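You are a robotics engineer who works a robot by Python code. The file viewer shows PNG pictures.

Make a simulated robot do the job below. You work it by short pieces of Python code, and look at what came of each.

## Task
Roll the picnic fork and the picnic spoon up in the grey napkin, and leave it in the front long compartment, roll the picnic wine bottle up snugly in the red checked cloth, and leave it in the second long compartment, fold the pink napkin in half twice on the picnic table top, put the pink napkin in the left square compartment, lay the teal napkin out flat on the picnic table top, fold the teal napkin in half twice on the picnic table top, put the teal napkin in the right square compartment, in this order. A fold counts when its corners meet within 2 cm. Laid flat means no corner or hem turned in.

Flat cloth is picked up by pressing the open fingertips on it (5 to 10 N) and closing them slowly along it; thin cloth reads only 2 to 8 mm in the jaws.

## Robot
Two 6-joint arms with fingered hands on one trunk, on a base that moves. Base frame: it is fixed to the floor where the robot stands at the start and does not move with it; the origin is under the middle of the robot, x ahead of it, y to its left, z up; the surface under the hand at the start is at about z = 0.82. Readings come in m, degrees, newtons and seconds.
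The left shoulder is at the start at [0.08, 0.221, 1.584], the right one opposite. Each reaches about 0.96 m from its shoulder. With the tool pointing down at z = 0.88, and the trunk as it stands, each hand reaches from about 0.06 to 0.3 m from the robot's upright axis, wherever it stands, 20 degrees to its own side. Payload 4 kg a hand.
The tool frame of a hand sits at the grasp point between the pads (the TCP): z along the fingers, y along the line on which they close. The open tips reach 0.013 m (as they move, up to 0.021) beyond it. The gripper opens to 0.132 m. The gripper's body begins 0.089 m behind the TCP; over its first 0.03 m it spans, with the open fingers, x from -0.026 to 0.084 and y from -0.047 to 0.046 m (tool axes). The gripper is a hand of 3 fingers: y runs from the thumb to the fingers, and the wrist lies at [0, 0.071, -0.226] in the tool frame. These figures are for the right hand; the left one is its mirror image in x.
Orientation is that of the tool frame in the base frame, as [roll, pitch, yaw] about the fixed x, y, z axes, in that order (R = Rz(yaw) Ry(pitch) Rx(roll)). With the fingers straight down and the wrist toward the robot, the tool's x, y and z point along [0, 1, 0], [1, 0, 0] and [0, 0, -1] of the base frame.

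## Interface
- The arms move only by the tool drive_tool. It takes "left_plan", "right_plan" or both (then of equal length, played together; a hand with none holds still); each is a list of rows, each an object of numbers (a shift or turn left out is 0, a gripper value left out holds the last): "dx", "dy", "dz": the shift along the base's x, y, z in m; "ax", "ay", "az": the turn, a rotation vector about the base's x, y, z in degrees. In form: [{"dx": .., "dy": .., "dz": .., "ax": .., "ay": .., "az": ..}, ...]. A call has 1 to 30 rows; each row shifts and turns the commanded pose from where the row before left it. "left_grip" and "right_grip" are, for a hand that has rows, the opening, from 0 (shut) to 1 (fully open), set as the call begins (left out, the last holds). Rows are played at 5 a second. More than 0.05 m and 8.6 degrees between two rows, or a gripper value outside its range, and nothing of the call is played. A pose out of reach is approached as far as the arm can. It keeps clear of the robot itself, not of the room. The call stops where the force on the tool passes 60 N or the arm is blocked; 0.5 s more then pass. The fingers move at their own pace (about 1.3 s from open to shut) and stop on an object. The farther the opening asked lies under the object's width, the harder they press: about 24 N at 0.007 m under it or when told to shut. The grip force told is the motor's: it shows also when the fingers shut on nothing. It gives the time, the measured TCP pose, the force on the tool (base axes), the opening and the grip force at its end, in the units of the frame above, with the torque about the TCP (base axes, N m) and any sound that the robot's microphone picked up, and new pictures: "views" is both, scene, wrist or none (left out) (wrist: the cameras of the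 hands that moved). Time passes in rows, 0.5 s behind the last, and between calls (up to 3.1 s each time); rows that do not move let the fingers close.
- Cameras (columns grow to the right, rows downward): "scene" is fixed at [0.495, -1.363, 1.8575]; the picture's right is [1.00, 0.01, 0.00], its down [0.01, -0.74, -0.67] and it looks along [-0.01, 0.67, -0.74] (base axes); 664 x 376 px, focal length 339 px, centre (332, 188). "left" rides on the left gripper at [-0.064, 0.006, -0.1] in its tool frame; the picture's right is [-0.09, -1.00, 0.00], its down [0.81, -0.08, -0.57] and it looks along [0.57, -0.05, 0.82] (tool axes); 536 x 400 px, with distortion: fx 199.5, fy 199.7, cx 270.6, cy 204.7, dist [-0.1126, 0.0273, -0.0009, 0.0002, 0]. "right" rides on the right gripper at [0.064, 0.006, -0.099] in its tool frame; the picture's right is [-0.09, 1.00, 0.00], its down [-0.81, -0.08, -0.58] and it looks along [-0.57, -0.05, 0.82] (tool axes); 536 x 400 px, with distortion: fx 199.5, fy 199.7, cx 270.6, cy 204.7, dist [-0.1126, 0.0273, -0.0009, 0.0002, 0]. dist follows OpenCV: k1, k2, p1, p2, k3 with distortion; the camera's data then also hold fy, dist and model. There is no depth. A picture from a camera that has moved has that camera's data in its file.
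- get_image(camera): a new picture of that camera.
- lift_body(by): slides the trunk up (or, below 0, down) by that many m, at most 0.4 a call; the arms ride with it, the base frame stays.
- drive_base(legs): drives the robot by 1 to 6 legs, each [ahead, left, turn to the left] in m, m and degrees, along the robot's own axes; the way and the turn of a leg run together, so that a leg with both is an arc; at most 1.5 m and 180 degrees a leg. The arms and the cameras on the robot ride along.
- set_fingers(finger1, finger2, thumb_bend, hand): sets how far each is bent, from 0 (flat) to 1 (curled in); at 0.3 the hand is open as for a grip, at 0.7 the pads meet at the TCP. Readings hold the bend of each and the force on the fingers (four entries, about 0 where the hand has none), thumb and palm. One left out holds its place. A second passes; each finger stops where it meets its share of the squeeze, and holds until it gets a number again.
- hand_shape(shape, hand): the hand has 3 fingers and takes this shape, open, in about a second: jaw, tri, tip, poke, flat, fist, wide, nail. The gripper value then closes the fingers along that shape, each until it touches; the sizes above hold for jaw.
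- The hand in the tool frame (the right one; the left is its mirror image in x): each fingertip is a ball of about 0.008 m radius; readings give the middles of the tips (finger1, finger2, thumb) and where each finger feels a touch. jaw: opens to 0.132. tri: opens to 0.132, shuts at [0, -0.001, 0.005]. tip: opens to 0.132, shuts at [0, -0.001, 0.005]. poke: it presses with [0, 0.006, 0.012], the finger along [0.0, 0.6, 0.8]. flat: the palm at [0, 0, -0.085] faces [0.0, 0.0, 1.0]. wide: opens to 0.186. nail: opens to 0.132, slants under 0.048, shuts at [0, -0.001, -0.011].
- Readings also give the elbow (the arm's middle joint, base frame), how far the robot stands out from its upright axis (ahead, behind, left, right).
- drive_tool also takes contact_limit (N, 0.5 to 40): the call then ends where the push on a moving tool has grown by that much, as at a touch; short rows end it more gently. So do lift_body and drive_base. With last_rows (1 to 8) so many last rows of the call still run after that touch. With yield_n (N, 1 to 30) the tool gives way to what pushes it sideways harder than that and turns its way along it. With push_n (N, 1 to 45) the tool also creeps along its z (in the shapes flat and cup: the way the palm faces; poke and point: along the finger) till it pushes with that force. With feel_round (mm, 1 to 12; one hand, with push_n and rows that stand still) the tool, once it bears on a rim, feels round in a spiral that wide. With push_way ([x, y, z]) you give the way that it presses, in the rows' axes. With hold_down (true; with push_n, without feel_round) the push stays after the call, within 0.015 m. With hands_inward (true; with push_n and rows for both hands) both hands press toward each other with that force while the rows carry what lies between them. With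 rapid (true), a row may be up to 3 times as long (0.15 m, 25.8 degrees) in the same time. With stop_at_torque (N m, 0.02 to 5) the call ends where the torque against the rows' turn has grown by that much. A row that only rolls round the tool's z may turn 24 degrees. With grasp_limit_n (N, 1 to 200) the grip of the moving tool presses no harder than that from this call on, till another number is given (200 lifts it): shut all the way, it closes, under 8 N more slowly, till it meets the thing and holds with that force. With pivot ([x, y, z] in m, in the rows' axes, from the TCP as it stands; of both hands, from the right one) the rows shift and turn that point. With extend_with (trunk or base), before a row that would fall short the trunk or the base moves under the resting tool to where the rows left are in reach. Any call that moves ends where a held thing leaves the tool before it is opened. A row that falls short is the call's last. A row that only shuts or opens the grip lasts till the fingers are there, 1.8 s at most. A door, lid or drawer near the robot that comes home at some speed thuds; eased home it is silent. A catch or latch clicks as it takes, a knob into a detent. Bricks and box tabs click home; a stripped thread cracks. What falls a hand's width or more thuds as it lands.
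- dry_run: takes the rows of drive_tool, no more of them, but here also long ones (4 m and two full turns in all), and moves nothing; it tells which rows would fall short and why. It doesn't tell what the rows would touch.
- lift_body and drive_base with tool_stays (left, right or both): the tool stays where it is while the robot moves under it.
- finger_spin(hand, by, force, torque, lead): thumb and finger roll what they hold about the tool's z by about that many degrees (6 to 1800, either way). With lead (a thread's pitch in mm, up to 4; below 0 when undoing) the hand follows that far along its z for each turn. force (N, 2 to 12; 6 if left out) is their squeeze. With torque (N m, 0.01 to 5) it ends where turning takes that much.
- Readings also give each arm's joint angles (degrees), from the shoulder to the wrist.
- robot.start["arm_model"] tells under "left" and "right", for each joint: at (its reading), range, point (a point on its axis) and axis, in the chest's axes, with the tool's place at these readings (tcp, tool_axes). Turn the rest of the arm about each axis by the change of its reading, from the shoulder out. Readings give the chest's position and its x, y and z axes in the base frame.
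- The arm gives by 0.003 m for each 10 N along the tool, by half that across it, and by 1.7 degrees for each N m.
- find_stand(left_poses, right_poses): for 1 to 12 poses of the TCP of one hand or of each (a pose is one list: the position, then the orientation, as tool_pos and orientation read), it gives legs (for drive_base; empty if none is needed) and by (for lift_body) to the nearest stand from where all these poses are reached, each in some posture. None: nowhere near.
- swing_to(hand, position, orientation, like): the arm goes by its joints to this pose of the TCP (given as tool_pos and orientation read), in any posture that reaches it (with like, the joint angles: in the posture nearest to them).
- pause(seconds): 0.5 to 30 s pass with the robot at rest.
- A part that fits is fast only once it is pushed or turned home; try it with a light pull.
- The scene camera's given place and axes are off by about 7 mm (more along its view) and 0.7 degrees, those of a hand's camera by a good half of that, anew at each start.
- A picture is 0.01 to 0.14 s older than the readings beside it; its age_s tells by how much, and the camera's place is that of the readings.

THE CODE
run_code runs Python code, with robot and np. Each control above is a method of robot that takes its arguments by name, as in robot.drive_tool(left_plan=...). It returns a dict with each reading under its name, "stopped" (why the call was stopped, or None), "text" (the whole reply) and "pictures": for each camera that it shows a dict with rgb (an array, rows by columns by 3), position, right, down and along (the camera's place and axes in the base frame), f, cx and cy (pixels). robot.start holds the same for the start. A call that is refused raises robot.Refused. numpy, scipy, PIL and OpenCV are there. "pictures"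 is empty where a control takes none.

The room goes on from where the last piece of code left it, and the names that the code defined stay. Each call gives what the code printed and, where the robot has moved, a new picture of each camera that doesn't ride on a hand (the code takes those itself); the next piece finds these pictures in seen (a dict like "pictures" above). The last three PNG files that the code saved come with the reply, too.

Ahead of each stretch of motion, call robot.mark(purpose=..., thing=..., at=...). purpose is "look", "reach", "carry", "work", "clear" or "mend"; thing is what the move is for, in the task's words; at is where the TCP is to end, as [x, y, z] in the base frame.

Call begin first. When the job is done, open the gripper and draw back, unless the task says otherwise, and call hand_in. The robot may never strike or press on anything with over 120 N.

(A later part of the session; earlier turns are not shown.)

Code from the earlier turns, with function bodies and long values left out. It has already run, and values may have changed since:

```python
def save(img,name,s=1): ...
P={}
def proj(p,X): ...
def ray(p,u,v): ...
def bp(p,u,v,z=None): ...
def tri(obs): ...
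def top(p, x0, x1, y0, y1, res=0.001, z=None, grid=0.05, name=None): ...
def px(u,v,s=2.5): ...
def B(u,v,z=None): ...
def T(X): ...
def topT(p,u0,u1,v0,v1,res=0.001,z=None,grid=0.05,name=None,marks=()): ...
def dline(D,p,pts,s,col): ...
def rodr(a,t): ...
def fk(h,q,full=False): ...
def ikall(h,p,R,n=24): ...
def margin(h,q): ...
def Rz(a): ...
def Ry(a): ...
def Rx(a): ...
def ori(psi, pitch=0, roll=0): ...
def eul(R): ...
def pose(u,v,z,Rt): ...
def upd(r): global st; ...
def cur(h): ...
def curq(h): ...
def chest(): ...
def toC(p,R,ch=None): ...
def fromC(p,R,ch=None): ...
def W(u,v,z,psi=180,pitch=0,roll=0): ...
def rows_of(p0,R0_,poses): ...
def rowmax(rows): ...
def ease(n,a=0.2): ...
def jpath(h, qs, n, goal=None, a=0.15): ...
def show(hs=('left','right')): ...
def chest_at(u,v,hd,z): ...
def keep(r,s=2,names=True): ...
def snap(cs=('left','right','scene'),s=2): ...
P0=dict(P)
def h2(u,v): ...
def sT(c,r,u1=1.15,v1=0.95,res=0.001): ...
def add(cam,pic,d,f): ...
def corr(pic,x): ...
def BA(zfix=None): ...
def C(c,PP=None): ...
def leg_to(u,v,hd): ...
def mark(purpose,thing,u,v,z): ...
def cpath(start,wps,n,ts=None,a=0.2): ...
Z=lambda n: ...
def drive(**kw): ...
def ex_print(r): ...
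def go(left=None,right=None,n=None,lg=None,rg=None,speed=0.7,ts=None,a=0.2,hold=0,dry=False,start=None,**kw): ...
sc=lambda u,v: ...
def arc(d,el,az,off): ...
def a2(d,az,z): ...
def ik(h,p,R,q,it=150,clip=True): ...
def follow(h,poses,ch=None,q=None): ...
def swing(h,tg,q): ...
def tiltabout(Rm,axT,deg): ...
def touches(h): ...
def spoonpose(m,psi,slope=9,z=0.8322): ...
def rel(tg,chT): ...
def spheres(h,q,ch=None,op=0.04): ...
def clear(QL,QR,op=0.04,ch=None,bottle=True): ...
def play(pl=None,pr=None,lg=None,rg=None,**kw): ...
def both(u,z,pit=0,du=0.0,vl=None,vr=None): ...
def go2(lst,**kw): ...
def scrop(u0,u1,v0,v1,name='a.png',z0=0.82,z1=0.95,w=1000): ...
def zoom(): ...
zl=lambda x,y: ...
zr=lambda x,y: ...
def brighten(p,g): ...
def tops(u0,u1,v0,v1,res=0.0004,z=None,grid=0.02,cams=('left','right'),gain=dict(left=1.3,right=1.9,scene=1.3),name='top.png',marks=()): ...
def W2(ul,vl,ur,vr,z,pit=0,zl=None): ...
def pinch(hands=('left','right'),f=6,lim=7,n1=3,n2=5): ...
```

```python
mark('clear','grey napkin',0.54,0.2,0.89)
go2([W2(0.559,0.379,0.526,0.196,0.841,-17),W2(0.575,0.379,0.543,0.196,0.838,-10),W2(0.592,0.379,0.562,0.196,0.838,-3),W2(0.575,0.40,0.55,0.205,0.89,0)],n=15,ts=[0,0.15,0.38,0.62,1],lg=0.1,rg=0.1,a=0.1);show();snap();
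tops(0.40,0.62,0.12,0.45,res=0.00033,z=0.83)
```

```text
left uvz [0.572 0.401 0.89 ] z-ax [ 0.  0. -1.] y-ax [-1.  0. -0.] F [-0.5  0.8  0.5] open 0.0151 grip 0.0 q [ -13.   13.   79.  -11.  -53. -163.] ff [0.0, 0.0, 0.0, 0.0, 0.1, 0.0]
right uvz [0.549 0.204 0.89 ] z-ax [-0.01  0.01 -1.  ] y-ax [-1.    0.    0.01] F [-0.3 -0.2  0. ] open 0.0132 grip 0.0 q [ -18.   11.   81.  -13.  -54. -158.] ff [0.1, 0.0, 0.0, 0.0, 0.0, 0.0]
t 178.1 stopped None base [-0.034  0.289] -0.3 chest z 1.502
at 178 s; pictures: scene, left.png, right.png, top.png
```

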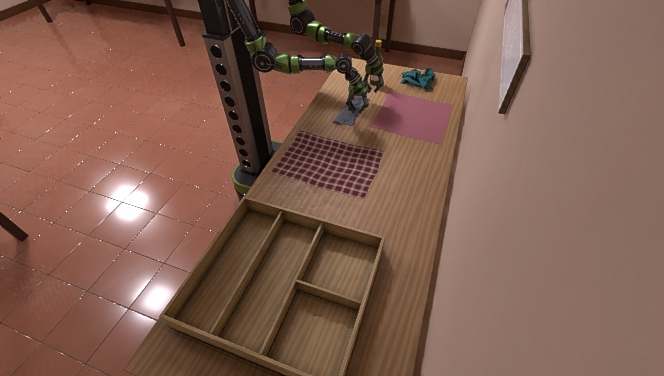

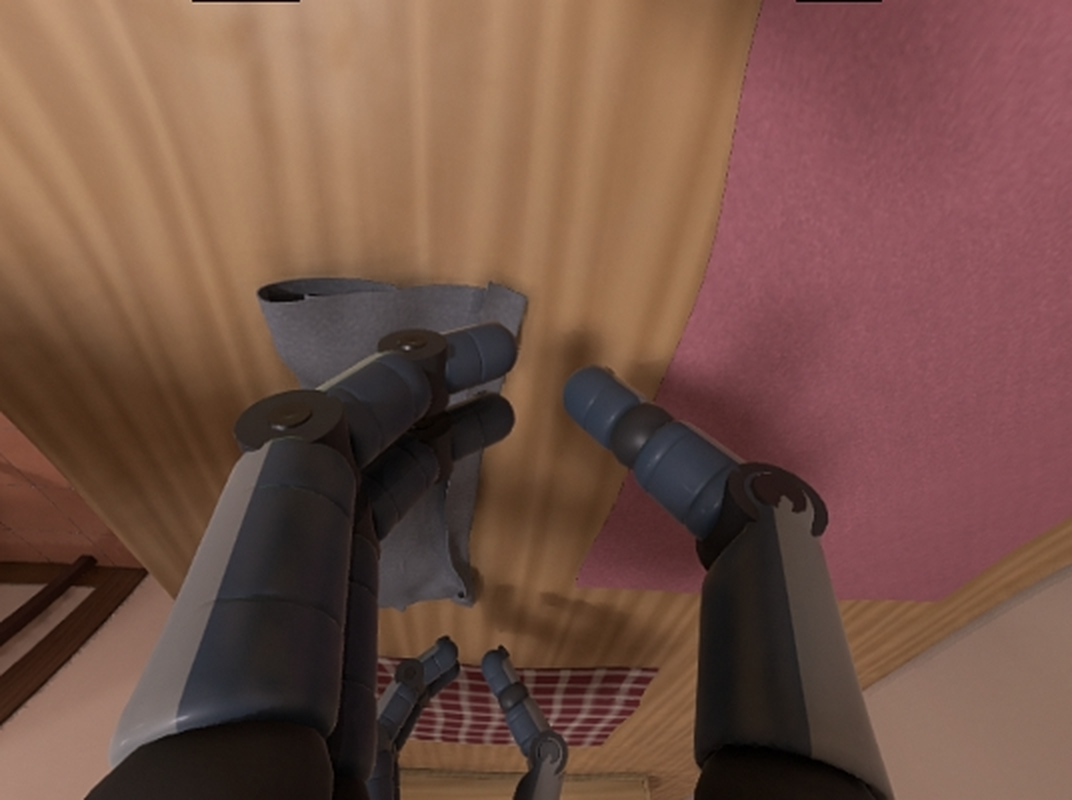

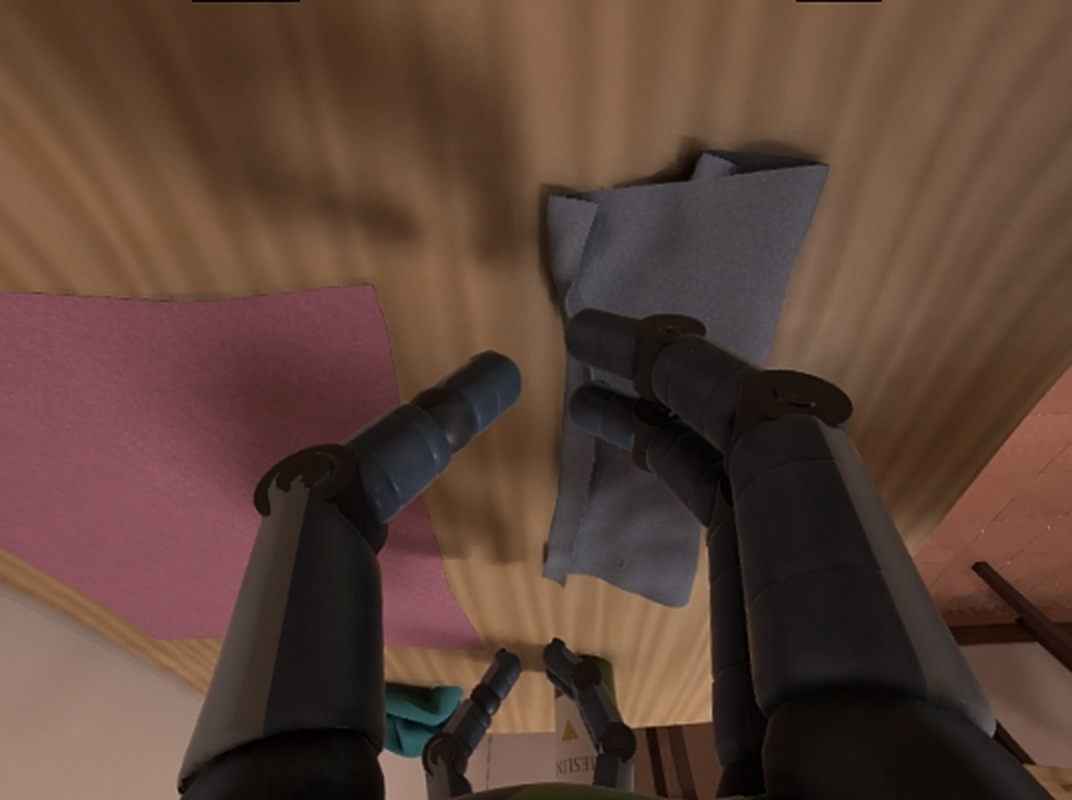

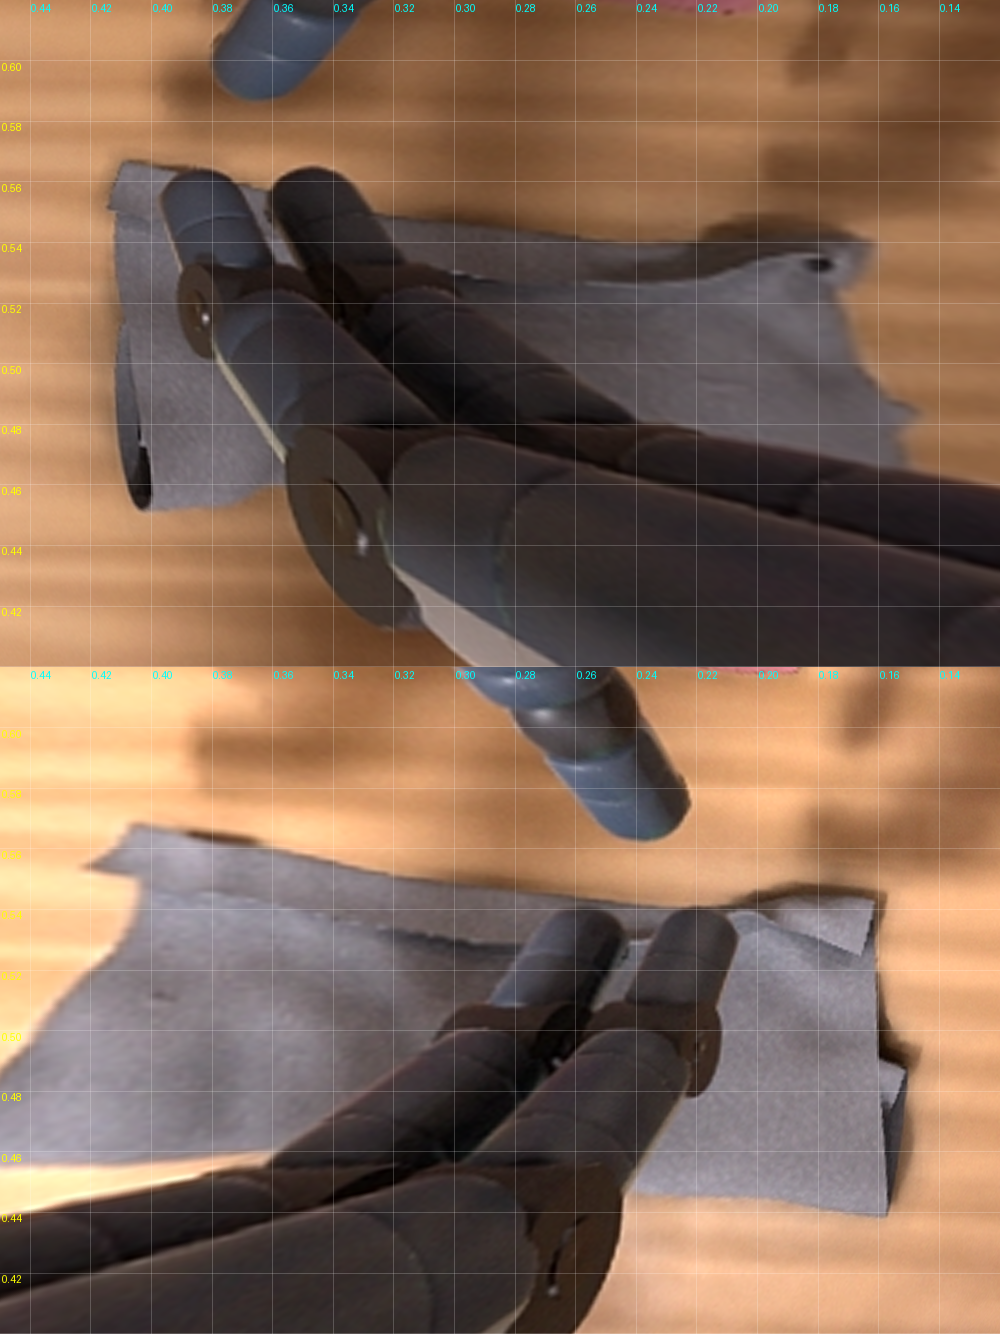

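```python
mark('reach','grey napkin',0.476,0.285,0.838)
L=[W(0.53,0.425,0.92,-178),W(0.46,0.45,0.945,-174),W(0.44,0.455,0.95,-173)]
Rr=[W(0.51,0.25,0.885,177),W(0.478,0.283,0.868,175),W(0.476,0.285,0.8385,175)]
ps=go(L,Rr,n=12,dry=True,ts=[0,0.33,0.68,1]);_=clear(follow('left',ps['left'])[0],follow('right',ps['right'])[0],0.06)
go(L,Rr,n=12,ts=[0,0.33,0.68,1],rg=0.48);show();snap(('left','right'))
```

```text
left n 12 ik err 0.0001 margin 8.0 maxdq 5.4 end [ -11.   -8.  113.  -12.  -67. -161.]
right n 12 ik err 0.0001 margin 15.0 maxdq 3.7 end [ -32.    7.   78.  -28.  -54. -133.]
every row is in reach
min hand-hand 0.053 bottle 0.059 table L 0.062 R 0.007
left uvz [0.441 0.454 0.95 ] z-ax [-0. -0. -1.] y-ax [-0.99 -0.12  0.  ] F [-0.9 -1.   0.7] open 0.0151 grip 0.1 q [ -11.   -8.  113.  -12.  -67. -161.] ff [0.1, 0.0, 0.0, 0.1, 0.0, 0.1]
right uvz [0.476 0.285 0.839] z-ax [ 0.   -0.01 -1.  ] y-ax [-1.    0.08 -0.  ] F [0.2 0.6 0.6] open 0.0635 grip 0.1 q [ -32.    7.   77.  -29.  -54. -132.] ff [0.1, 0.1, 0.0, 0.0, 0.0, 0.0]
t 181.3 stopped None base [-0.034  0.289] -0.3 chest z 1.5017
at 181 s; pictures: scene, left.png, right.png
```

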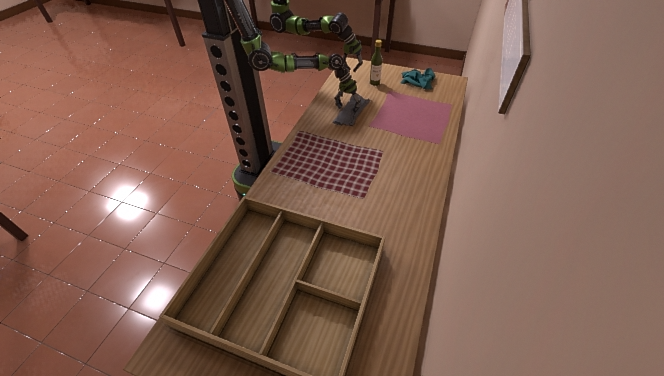

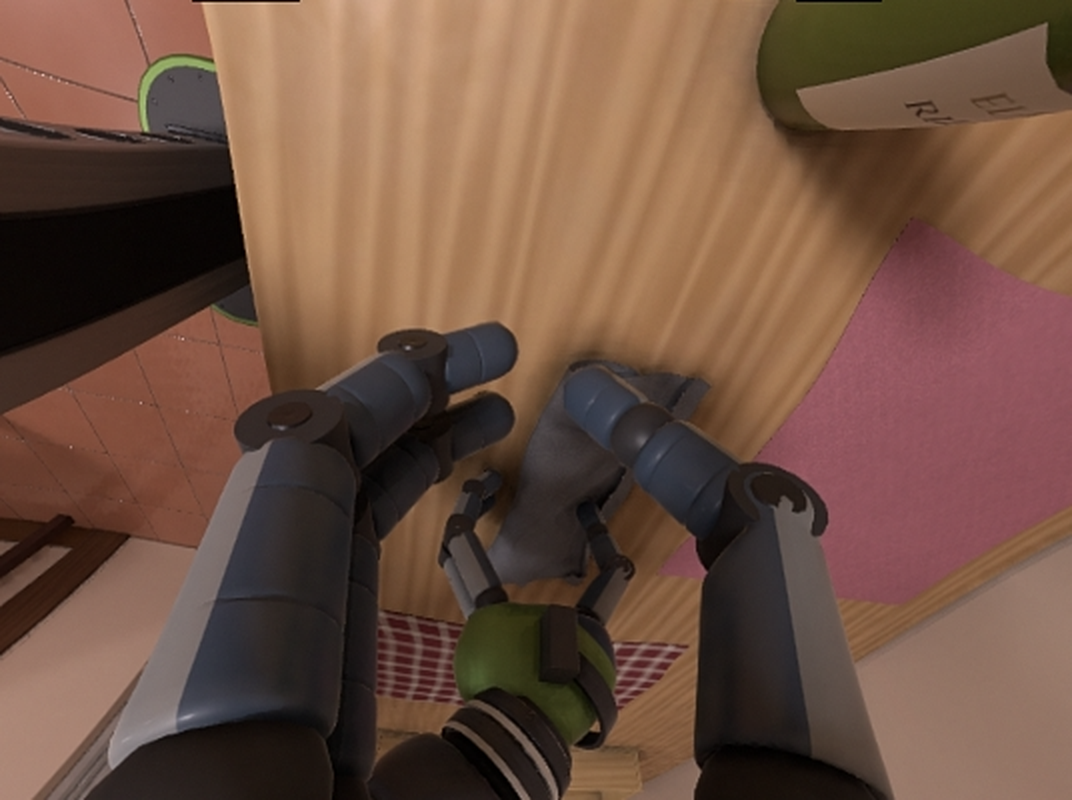

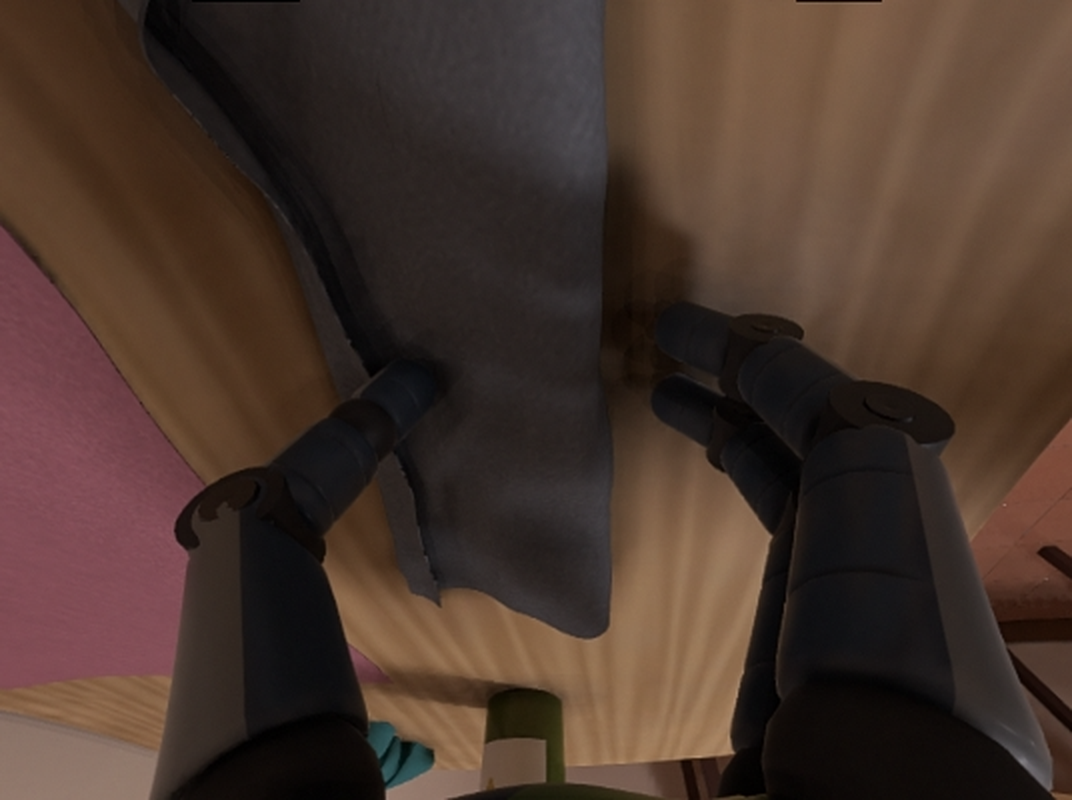

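```python
mark('work','grey napkin',0.478,0.285,0.837)
go(right=W(0.478,0.285,0.837,175),n=3,hold=6,rg=0,grasp_limit_n=7);show(('right',));touches('right');snap(('left','right'))
```

```text
right uvz [0.479 0.285 0.836] z-ax [-0.  0. -1.] y-ax [-1.    0.09  0.  ] F [-0.3 -1.3  2. ] open 0.0 grip 0.0 q [ -32.    8.   77.  -28.  -54. -132.] ff [0.0, 0.1, 0.0, 0.0, 0.0, 0.0]
t 183.6 stopped None base [-0.034  0.289] -0.3 chest z 1.5018
right tips [[0.0114, 0.0136, 0.0063], [-0.0123, 0.0141, 0.0067], [0.0005, -0.0111, 0.006]] touch None
at 184 s; pictures: scene, left.png, right.png
```

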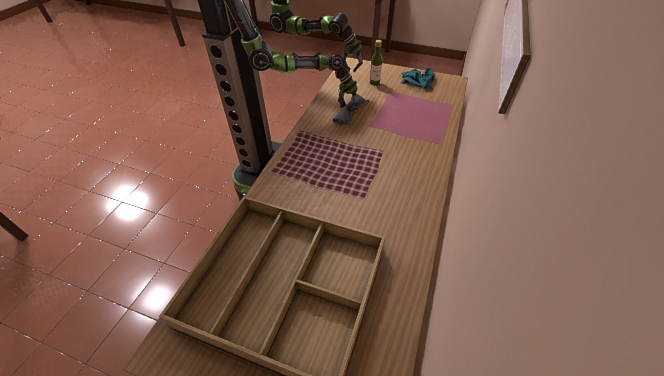

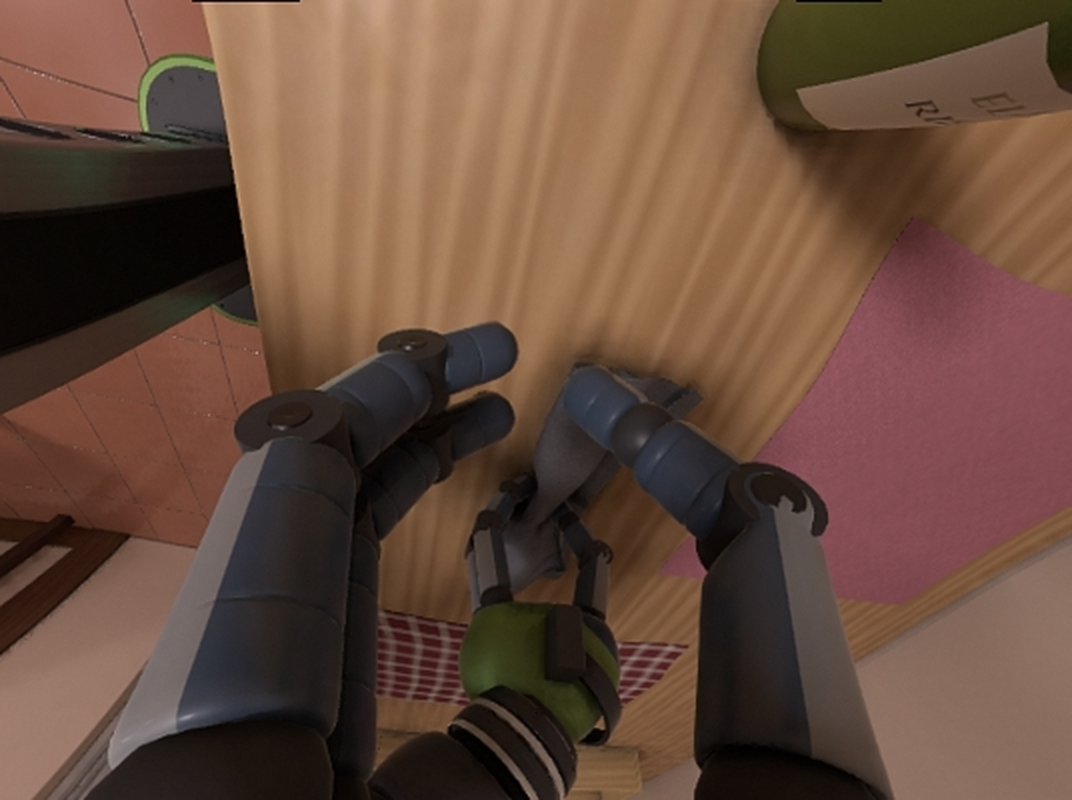

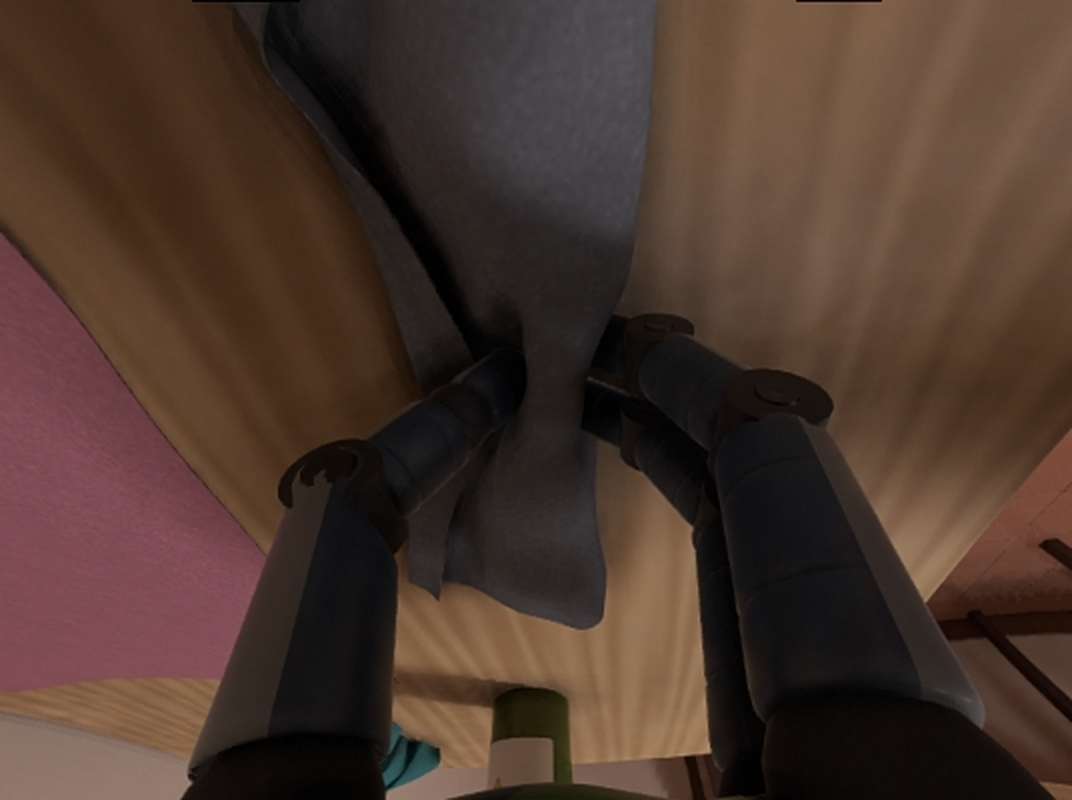

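```python
drive(right_plan=Z(3),right_grip=0,grasp_limit_n=14);show(('right',))
go(right=[W(0.478,0.285,0.855,175),W(0.468,0.285,0.895,175)],n=9);show(('right',));snap();scrop(0.38,0.6,0.12,0.45)
```

```text
right uvz [0.479 0.286 0.836] z-ax [-0.  0. -1.] y-ax [-1.    0.09  0.  ] F [-0.1  0.5  3.4] open 0.0 grip 14.2 q [ -32.    8.   77.  -28.  -54. -132.] ff [0.4, 0.4, 0.0, 0.0, 0.7, 0.1]
t 185.1 stopped None base [-0.034  0.289] -0.3 chest z 1.5017
right uvz [0.469 0.285 0.894] z-ax [ 0.   -0.01 -1.  ] y-ax [-1.    0.08 -0.  ] F [ 0.6  0.5 -0.5] open 0.0 grip 14.1 q [ -33.    5.   90.  -26.  -63. -138.] ff [1.0, 0.9, 0.0, 0.0, 0.7, 0.1]
t 187.3 stopped None base [-0.034  0.289] -0.3 chest z 1.5017
at 188 s; pictures: scene, left.png, right.png, a.png
```

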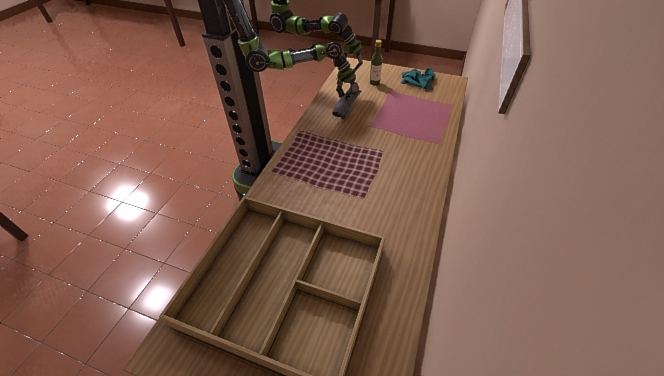

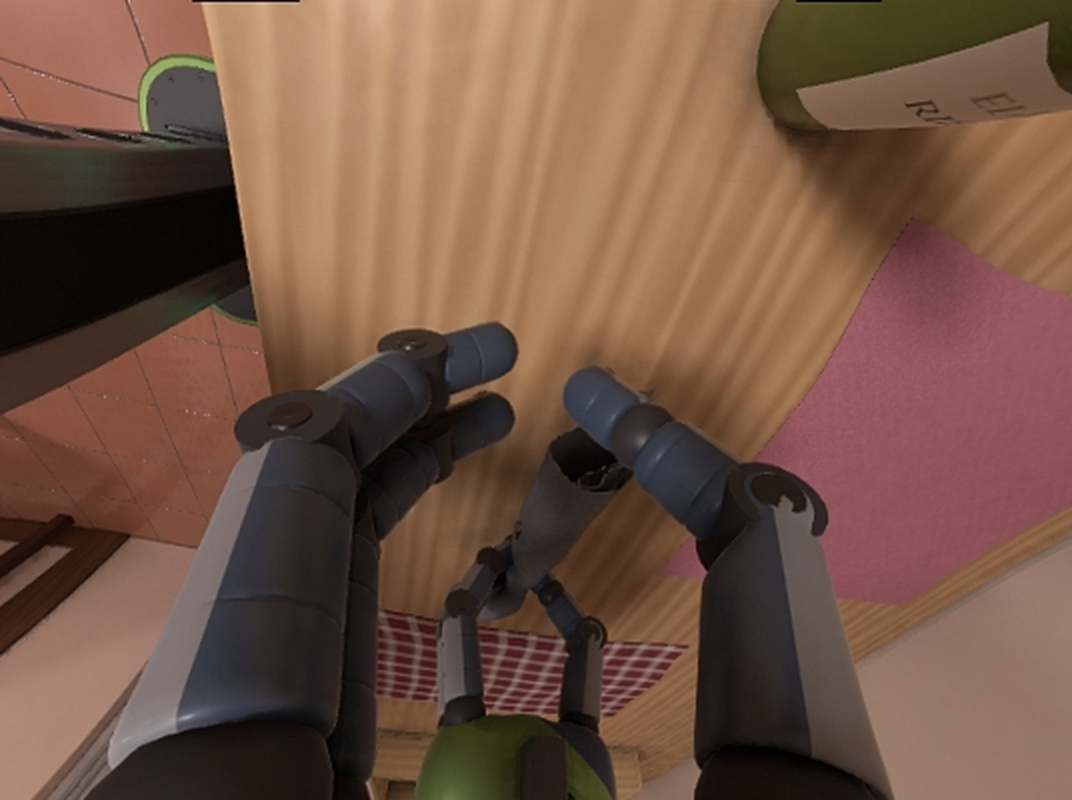

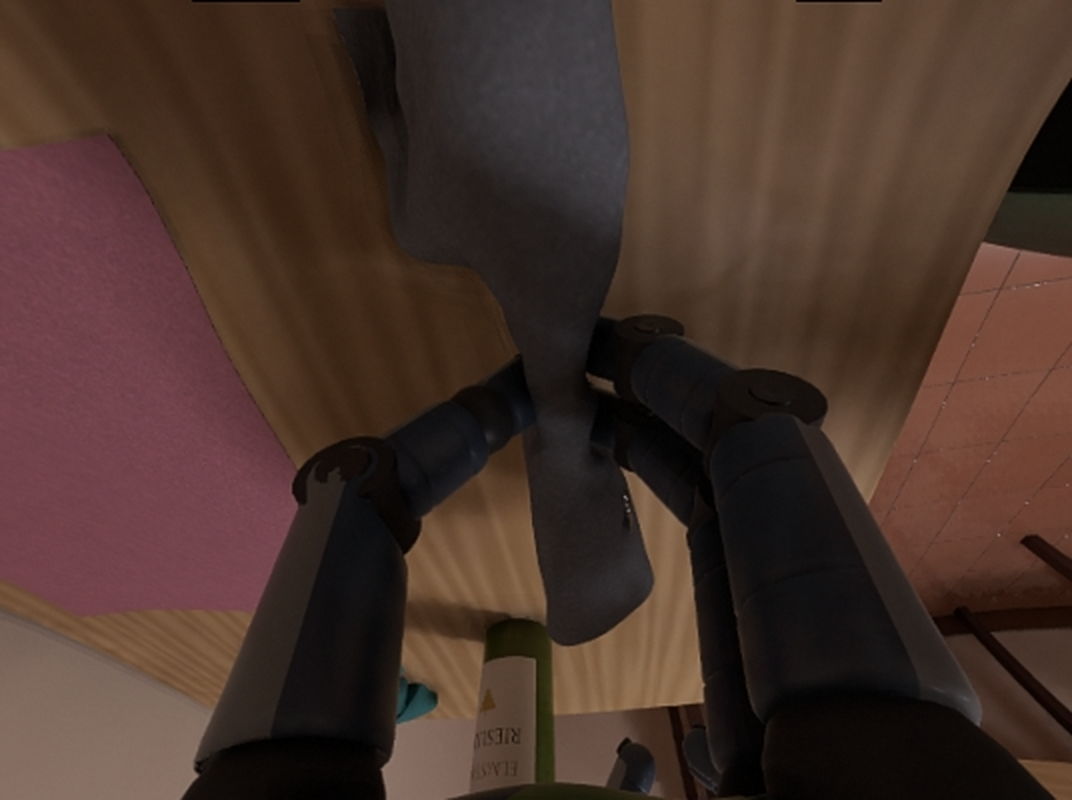

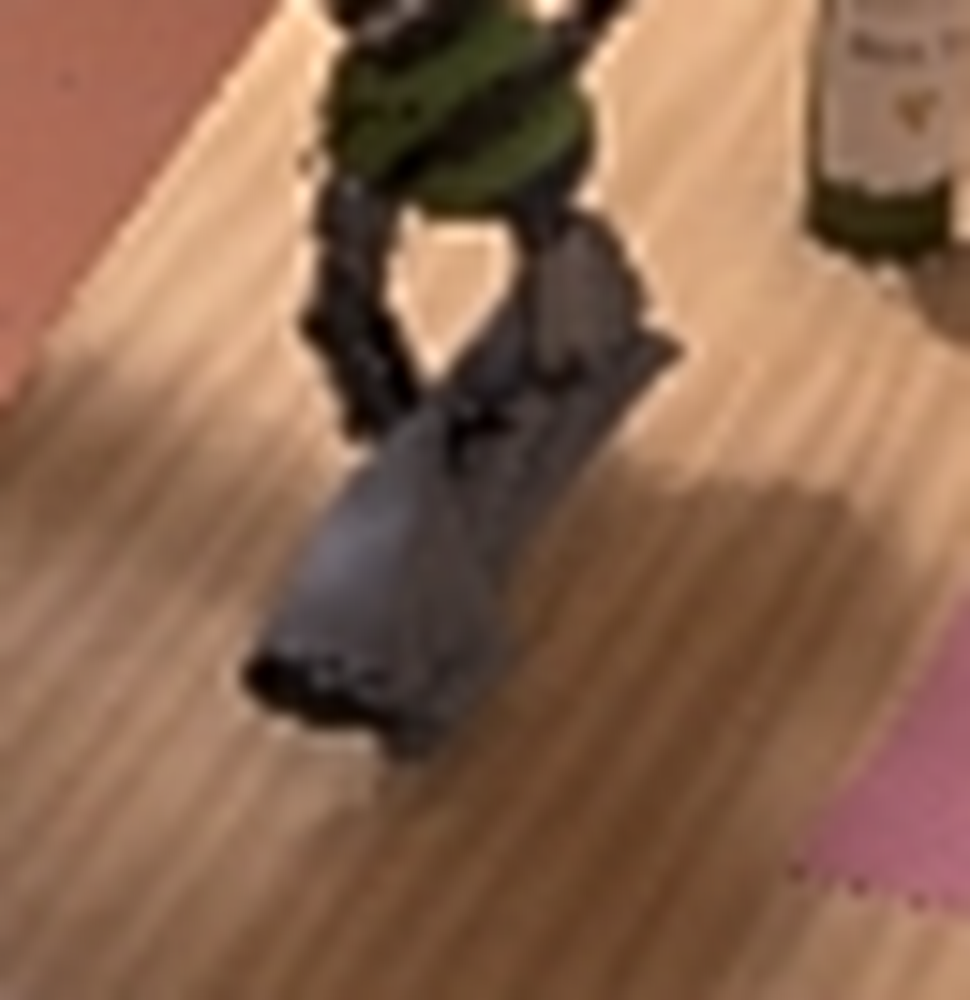

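```python
save(np.clip(P['left']['rgb'][185:315,235:345]*2.2,0,255).astype(np.uint8),'left.png',8)
save(np.clip(P['right']['rgb'][190:330,245:345]*2.6,0,255).astype(np.uint8),'right.png',7);touches('right')
```

```text
right tips [[0.012, 0.0111, 0.0062], [-0.0127, 0.0119, 0.0057], [-0.0001, -0.0035, 0.0026]] touch [[0.0095, 0.0053, 0.0099], [-0.0109, 0.0045, 0.0049], [-0.0011, 0.003, 0.0065]]
at 188 s; pictures: left.png, right.png
```

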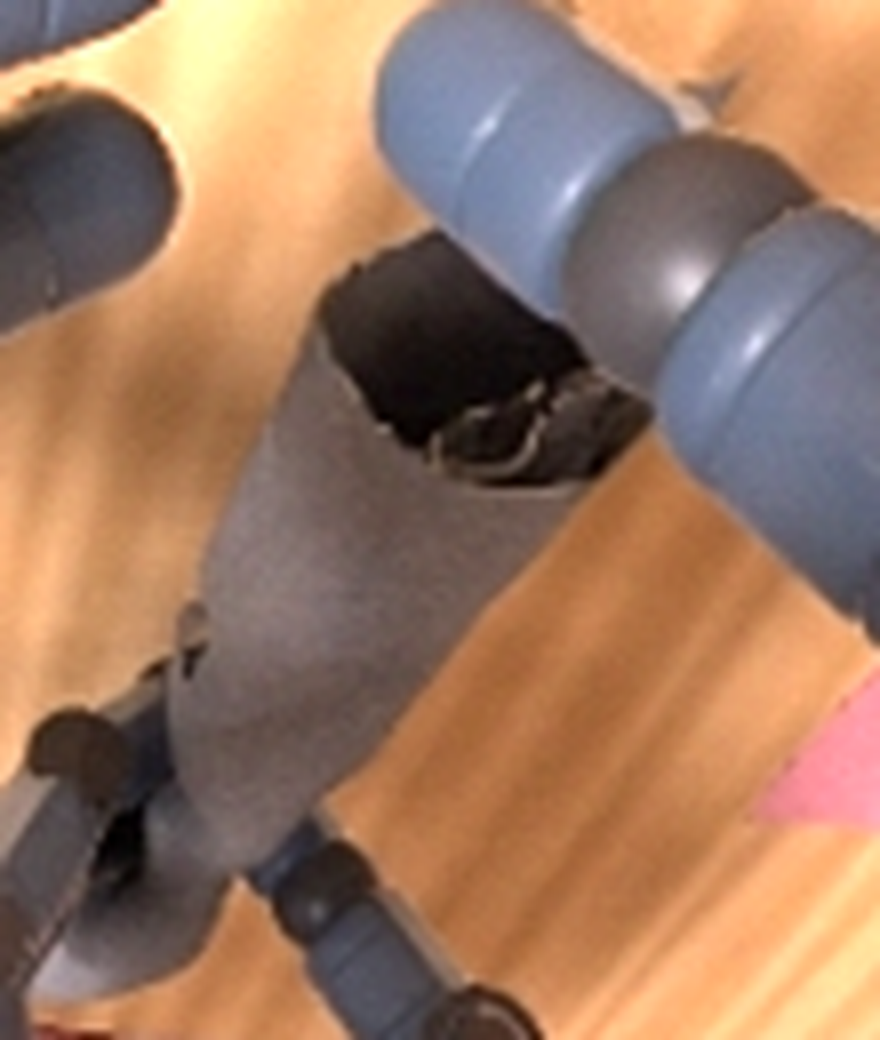

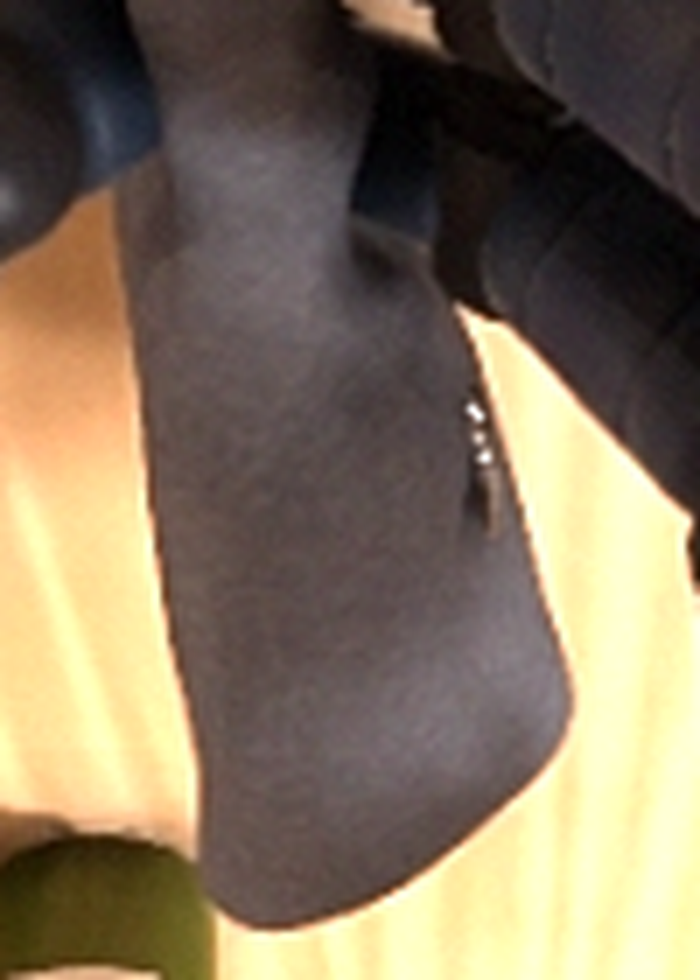

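```python
save(np.clip(P0['scene']['rgb'][185:376,150:400]*1.4,0,255).astype(np.uint8),'a.png',6)
save(np.clip(P0['right']['rgb'][240:390,30:330]*1.9,0,255).astype(np.uint8),'b.png',5)
```

```text
at 188 s; pictures: a.png, b.png
```

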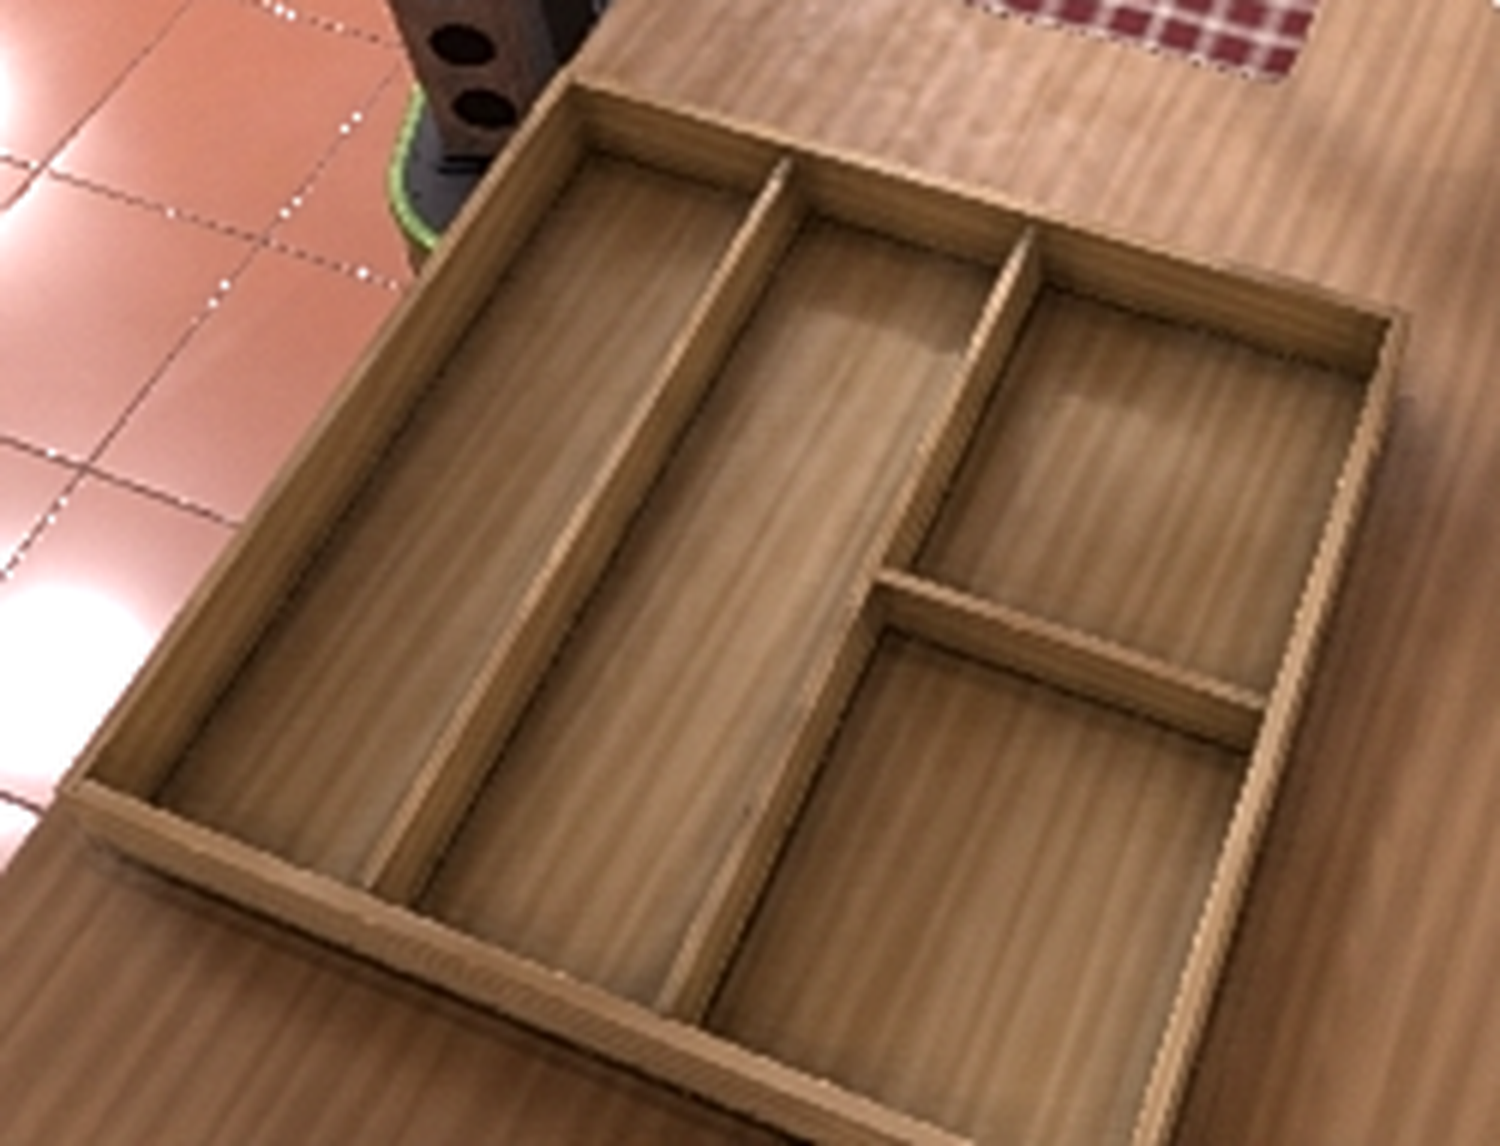

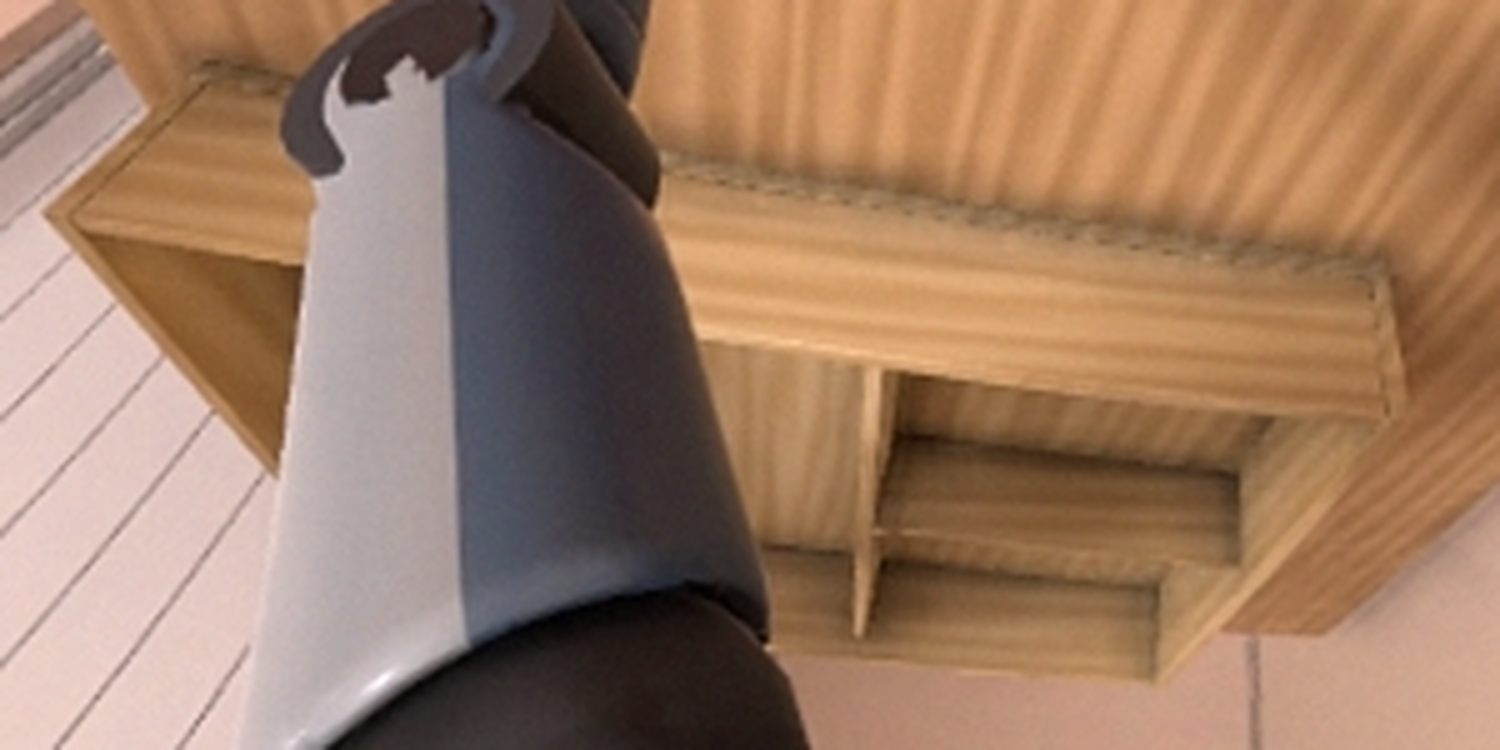

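```python
snap()
sc=C('scene',P0); rc=C('right',P0)
def S6(x,y): return (150+(x+0.5)/6-0.5,185+(y+0.5)/6-0.5)
def R5(x,y): return (30+(x+0.5)/5-0.5,240+(y+0.5)/5-0.5)
for nm,a,b in [('rim NL',(570,70),(45,212)),('rim FL',(1408,312),(1405,412))]:
    X,e=tri([(sc,*S6(*a)),(rc,*R5(*b))]);print(nm,T(X).round(3),np.round(e,4))
for nm,b in [('foot NL',(195,75)),('foot FL',(1388,280))]:
    print(nm,T(bp(rc,*R5(*b))).round(3))
topT(brighten(C('scene'),1.3),0.25,0.92,-1.02,-0.38,res=0.0007,z=0.89,name='a.png')
topT(brighten(C('scene'),1.3),0.25,0.92,-1.02,-0.38,res=0.0007,z=0.825,name='b.png')
save(P['scene']['rgb'],'c.png',2)
import os
for f in['left.png','right.png']: os.utime(f,(1,1))
```

```text
rim NL [ 0.314 -0.46   0.899] [0.004 0.004]
rim FL [ 0.852 -0.465  0.898] [0. 0.]
foot NL [ 0.292 -0.483  0.821]
foot FL [ 0.864 -0.489  0.821]
at 189 s; pictures: a.png, b.png, c.png
```

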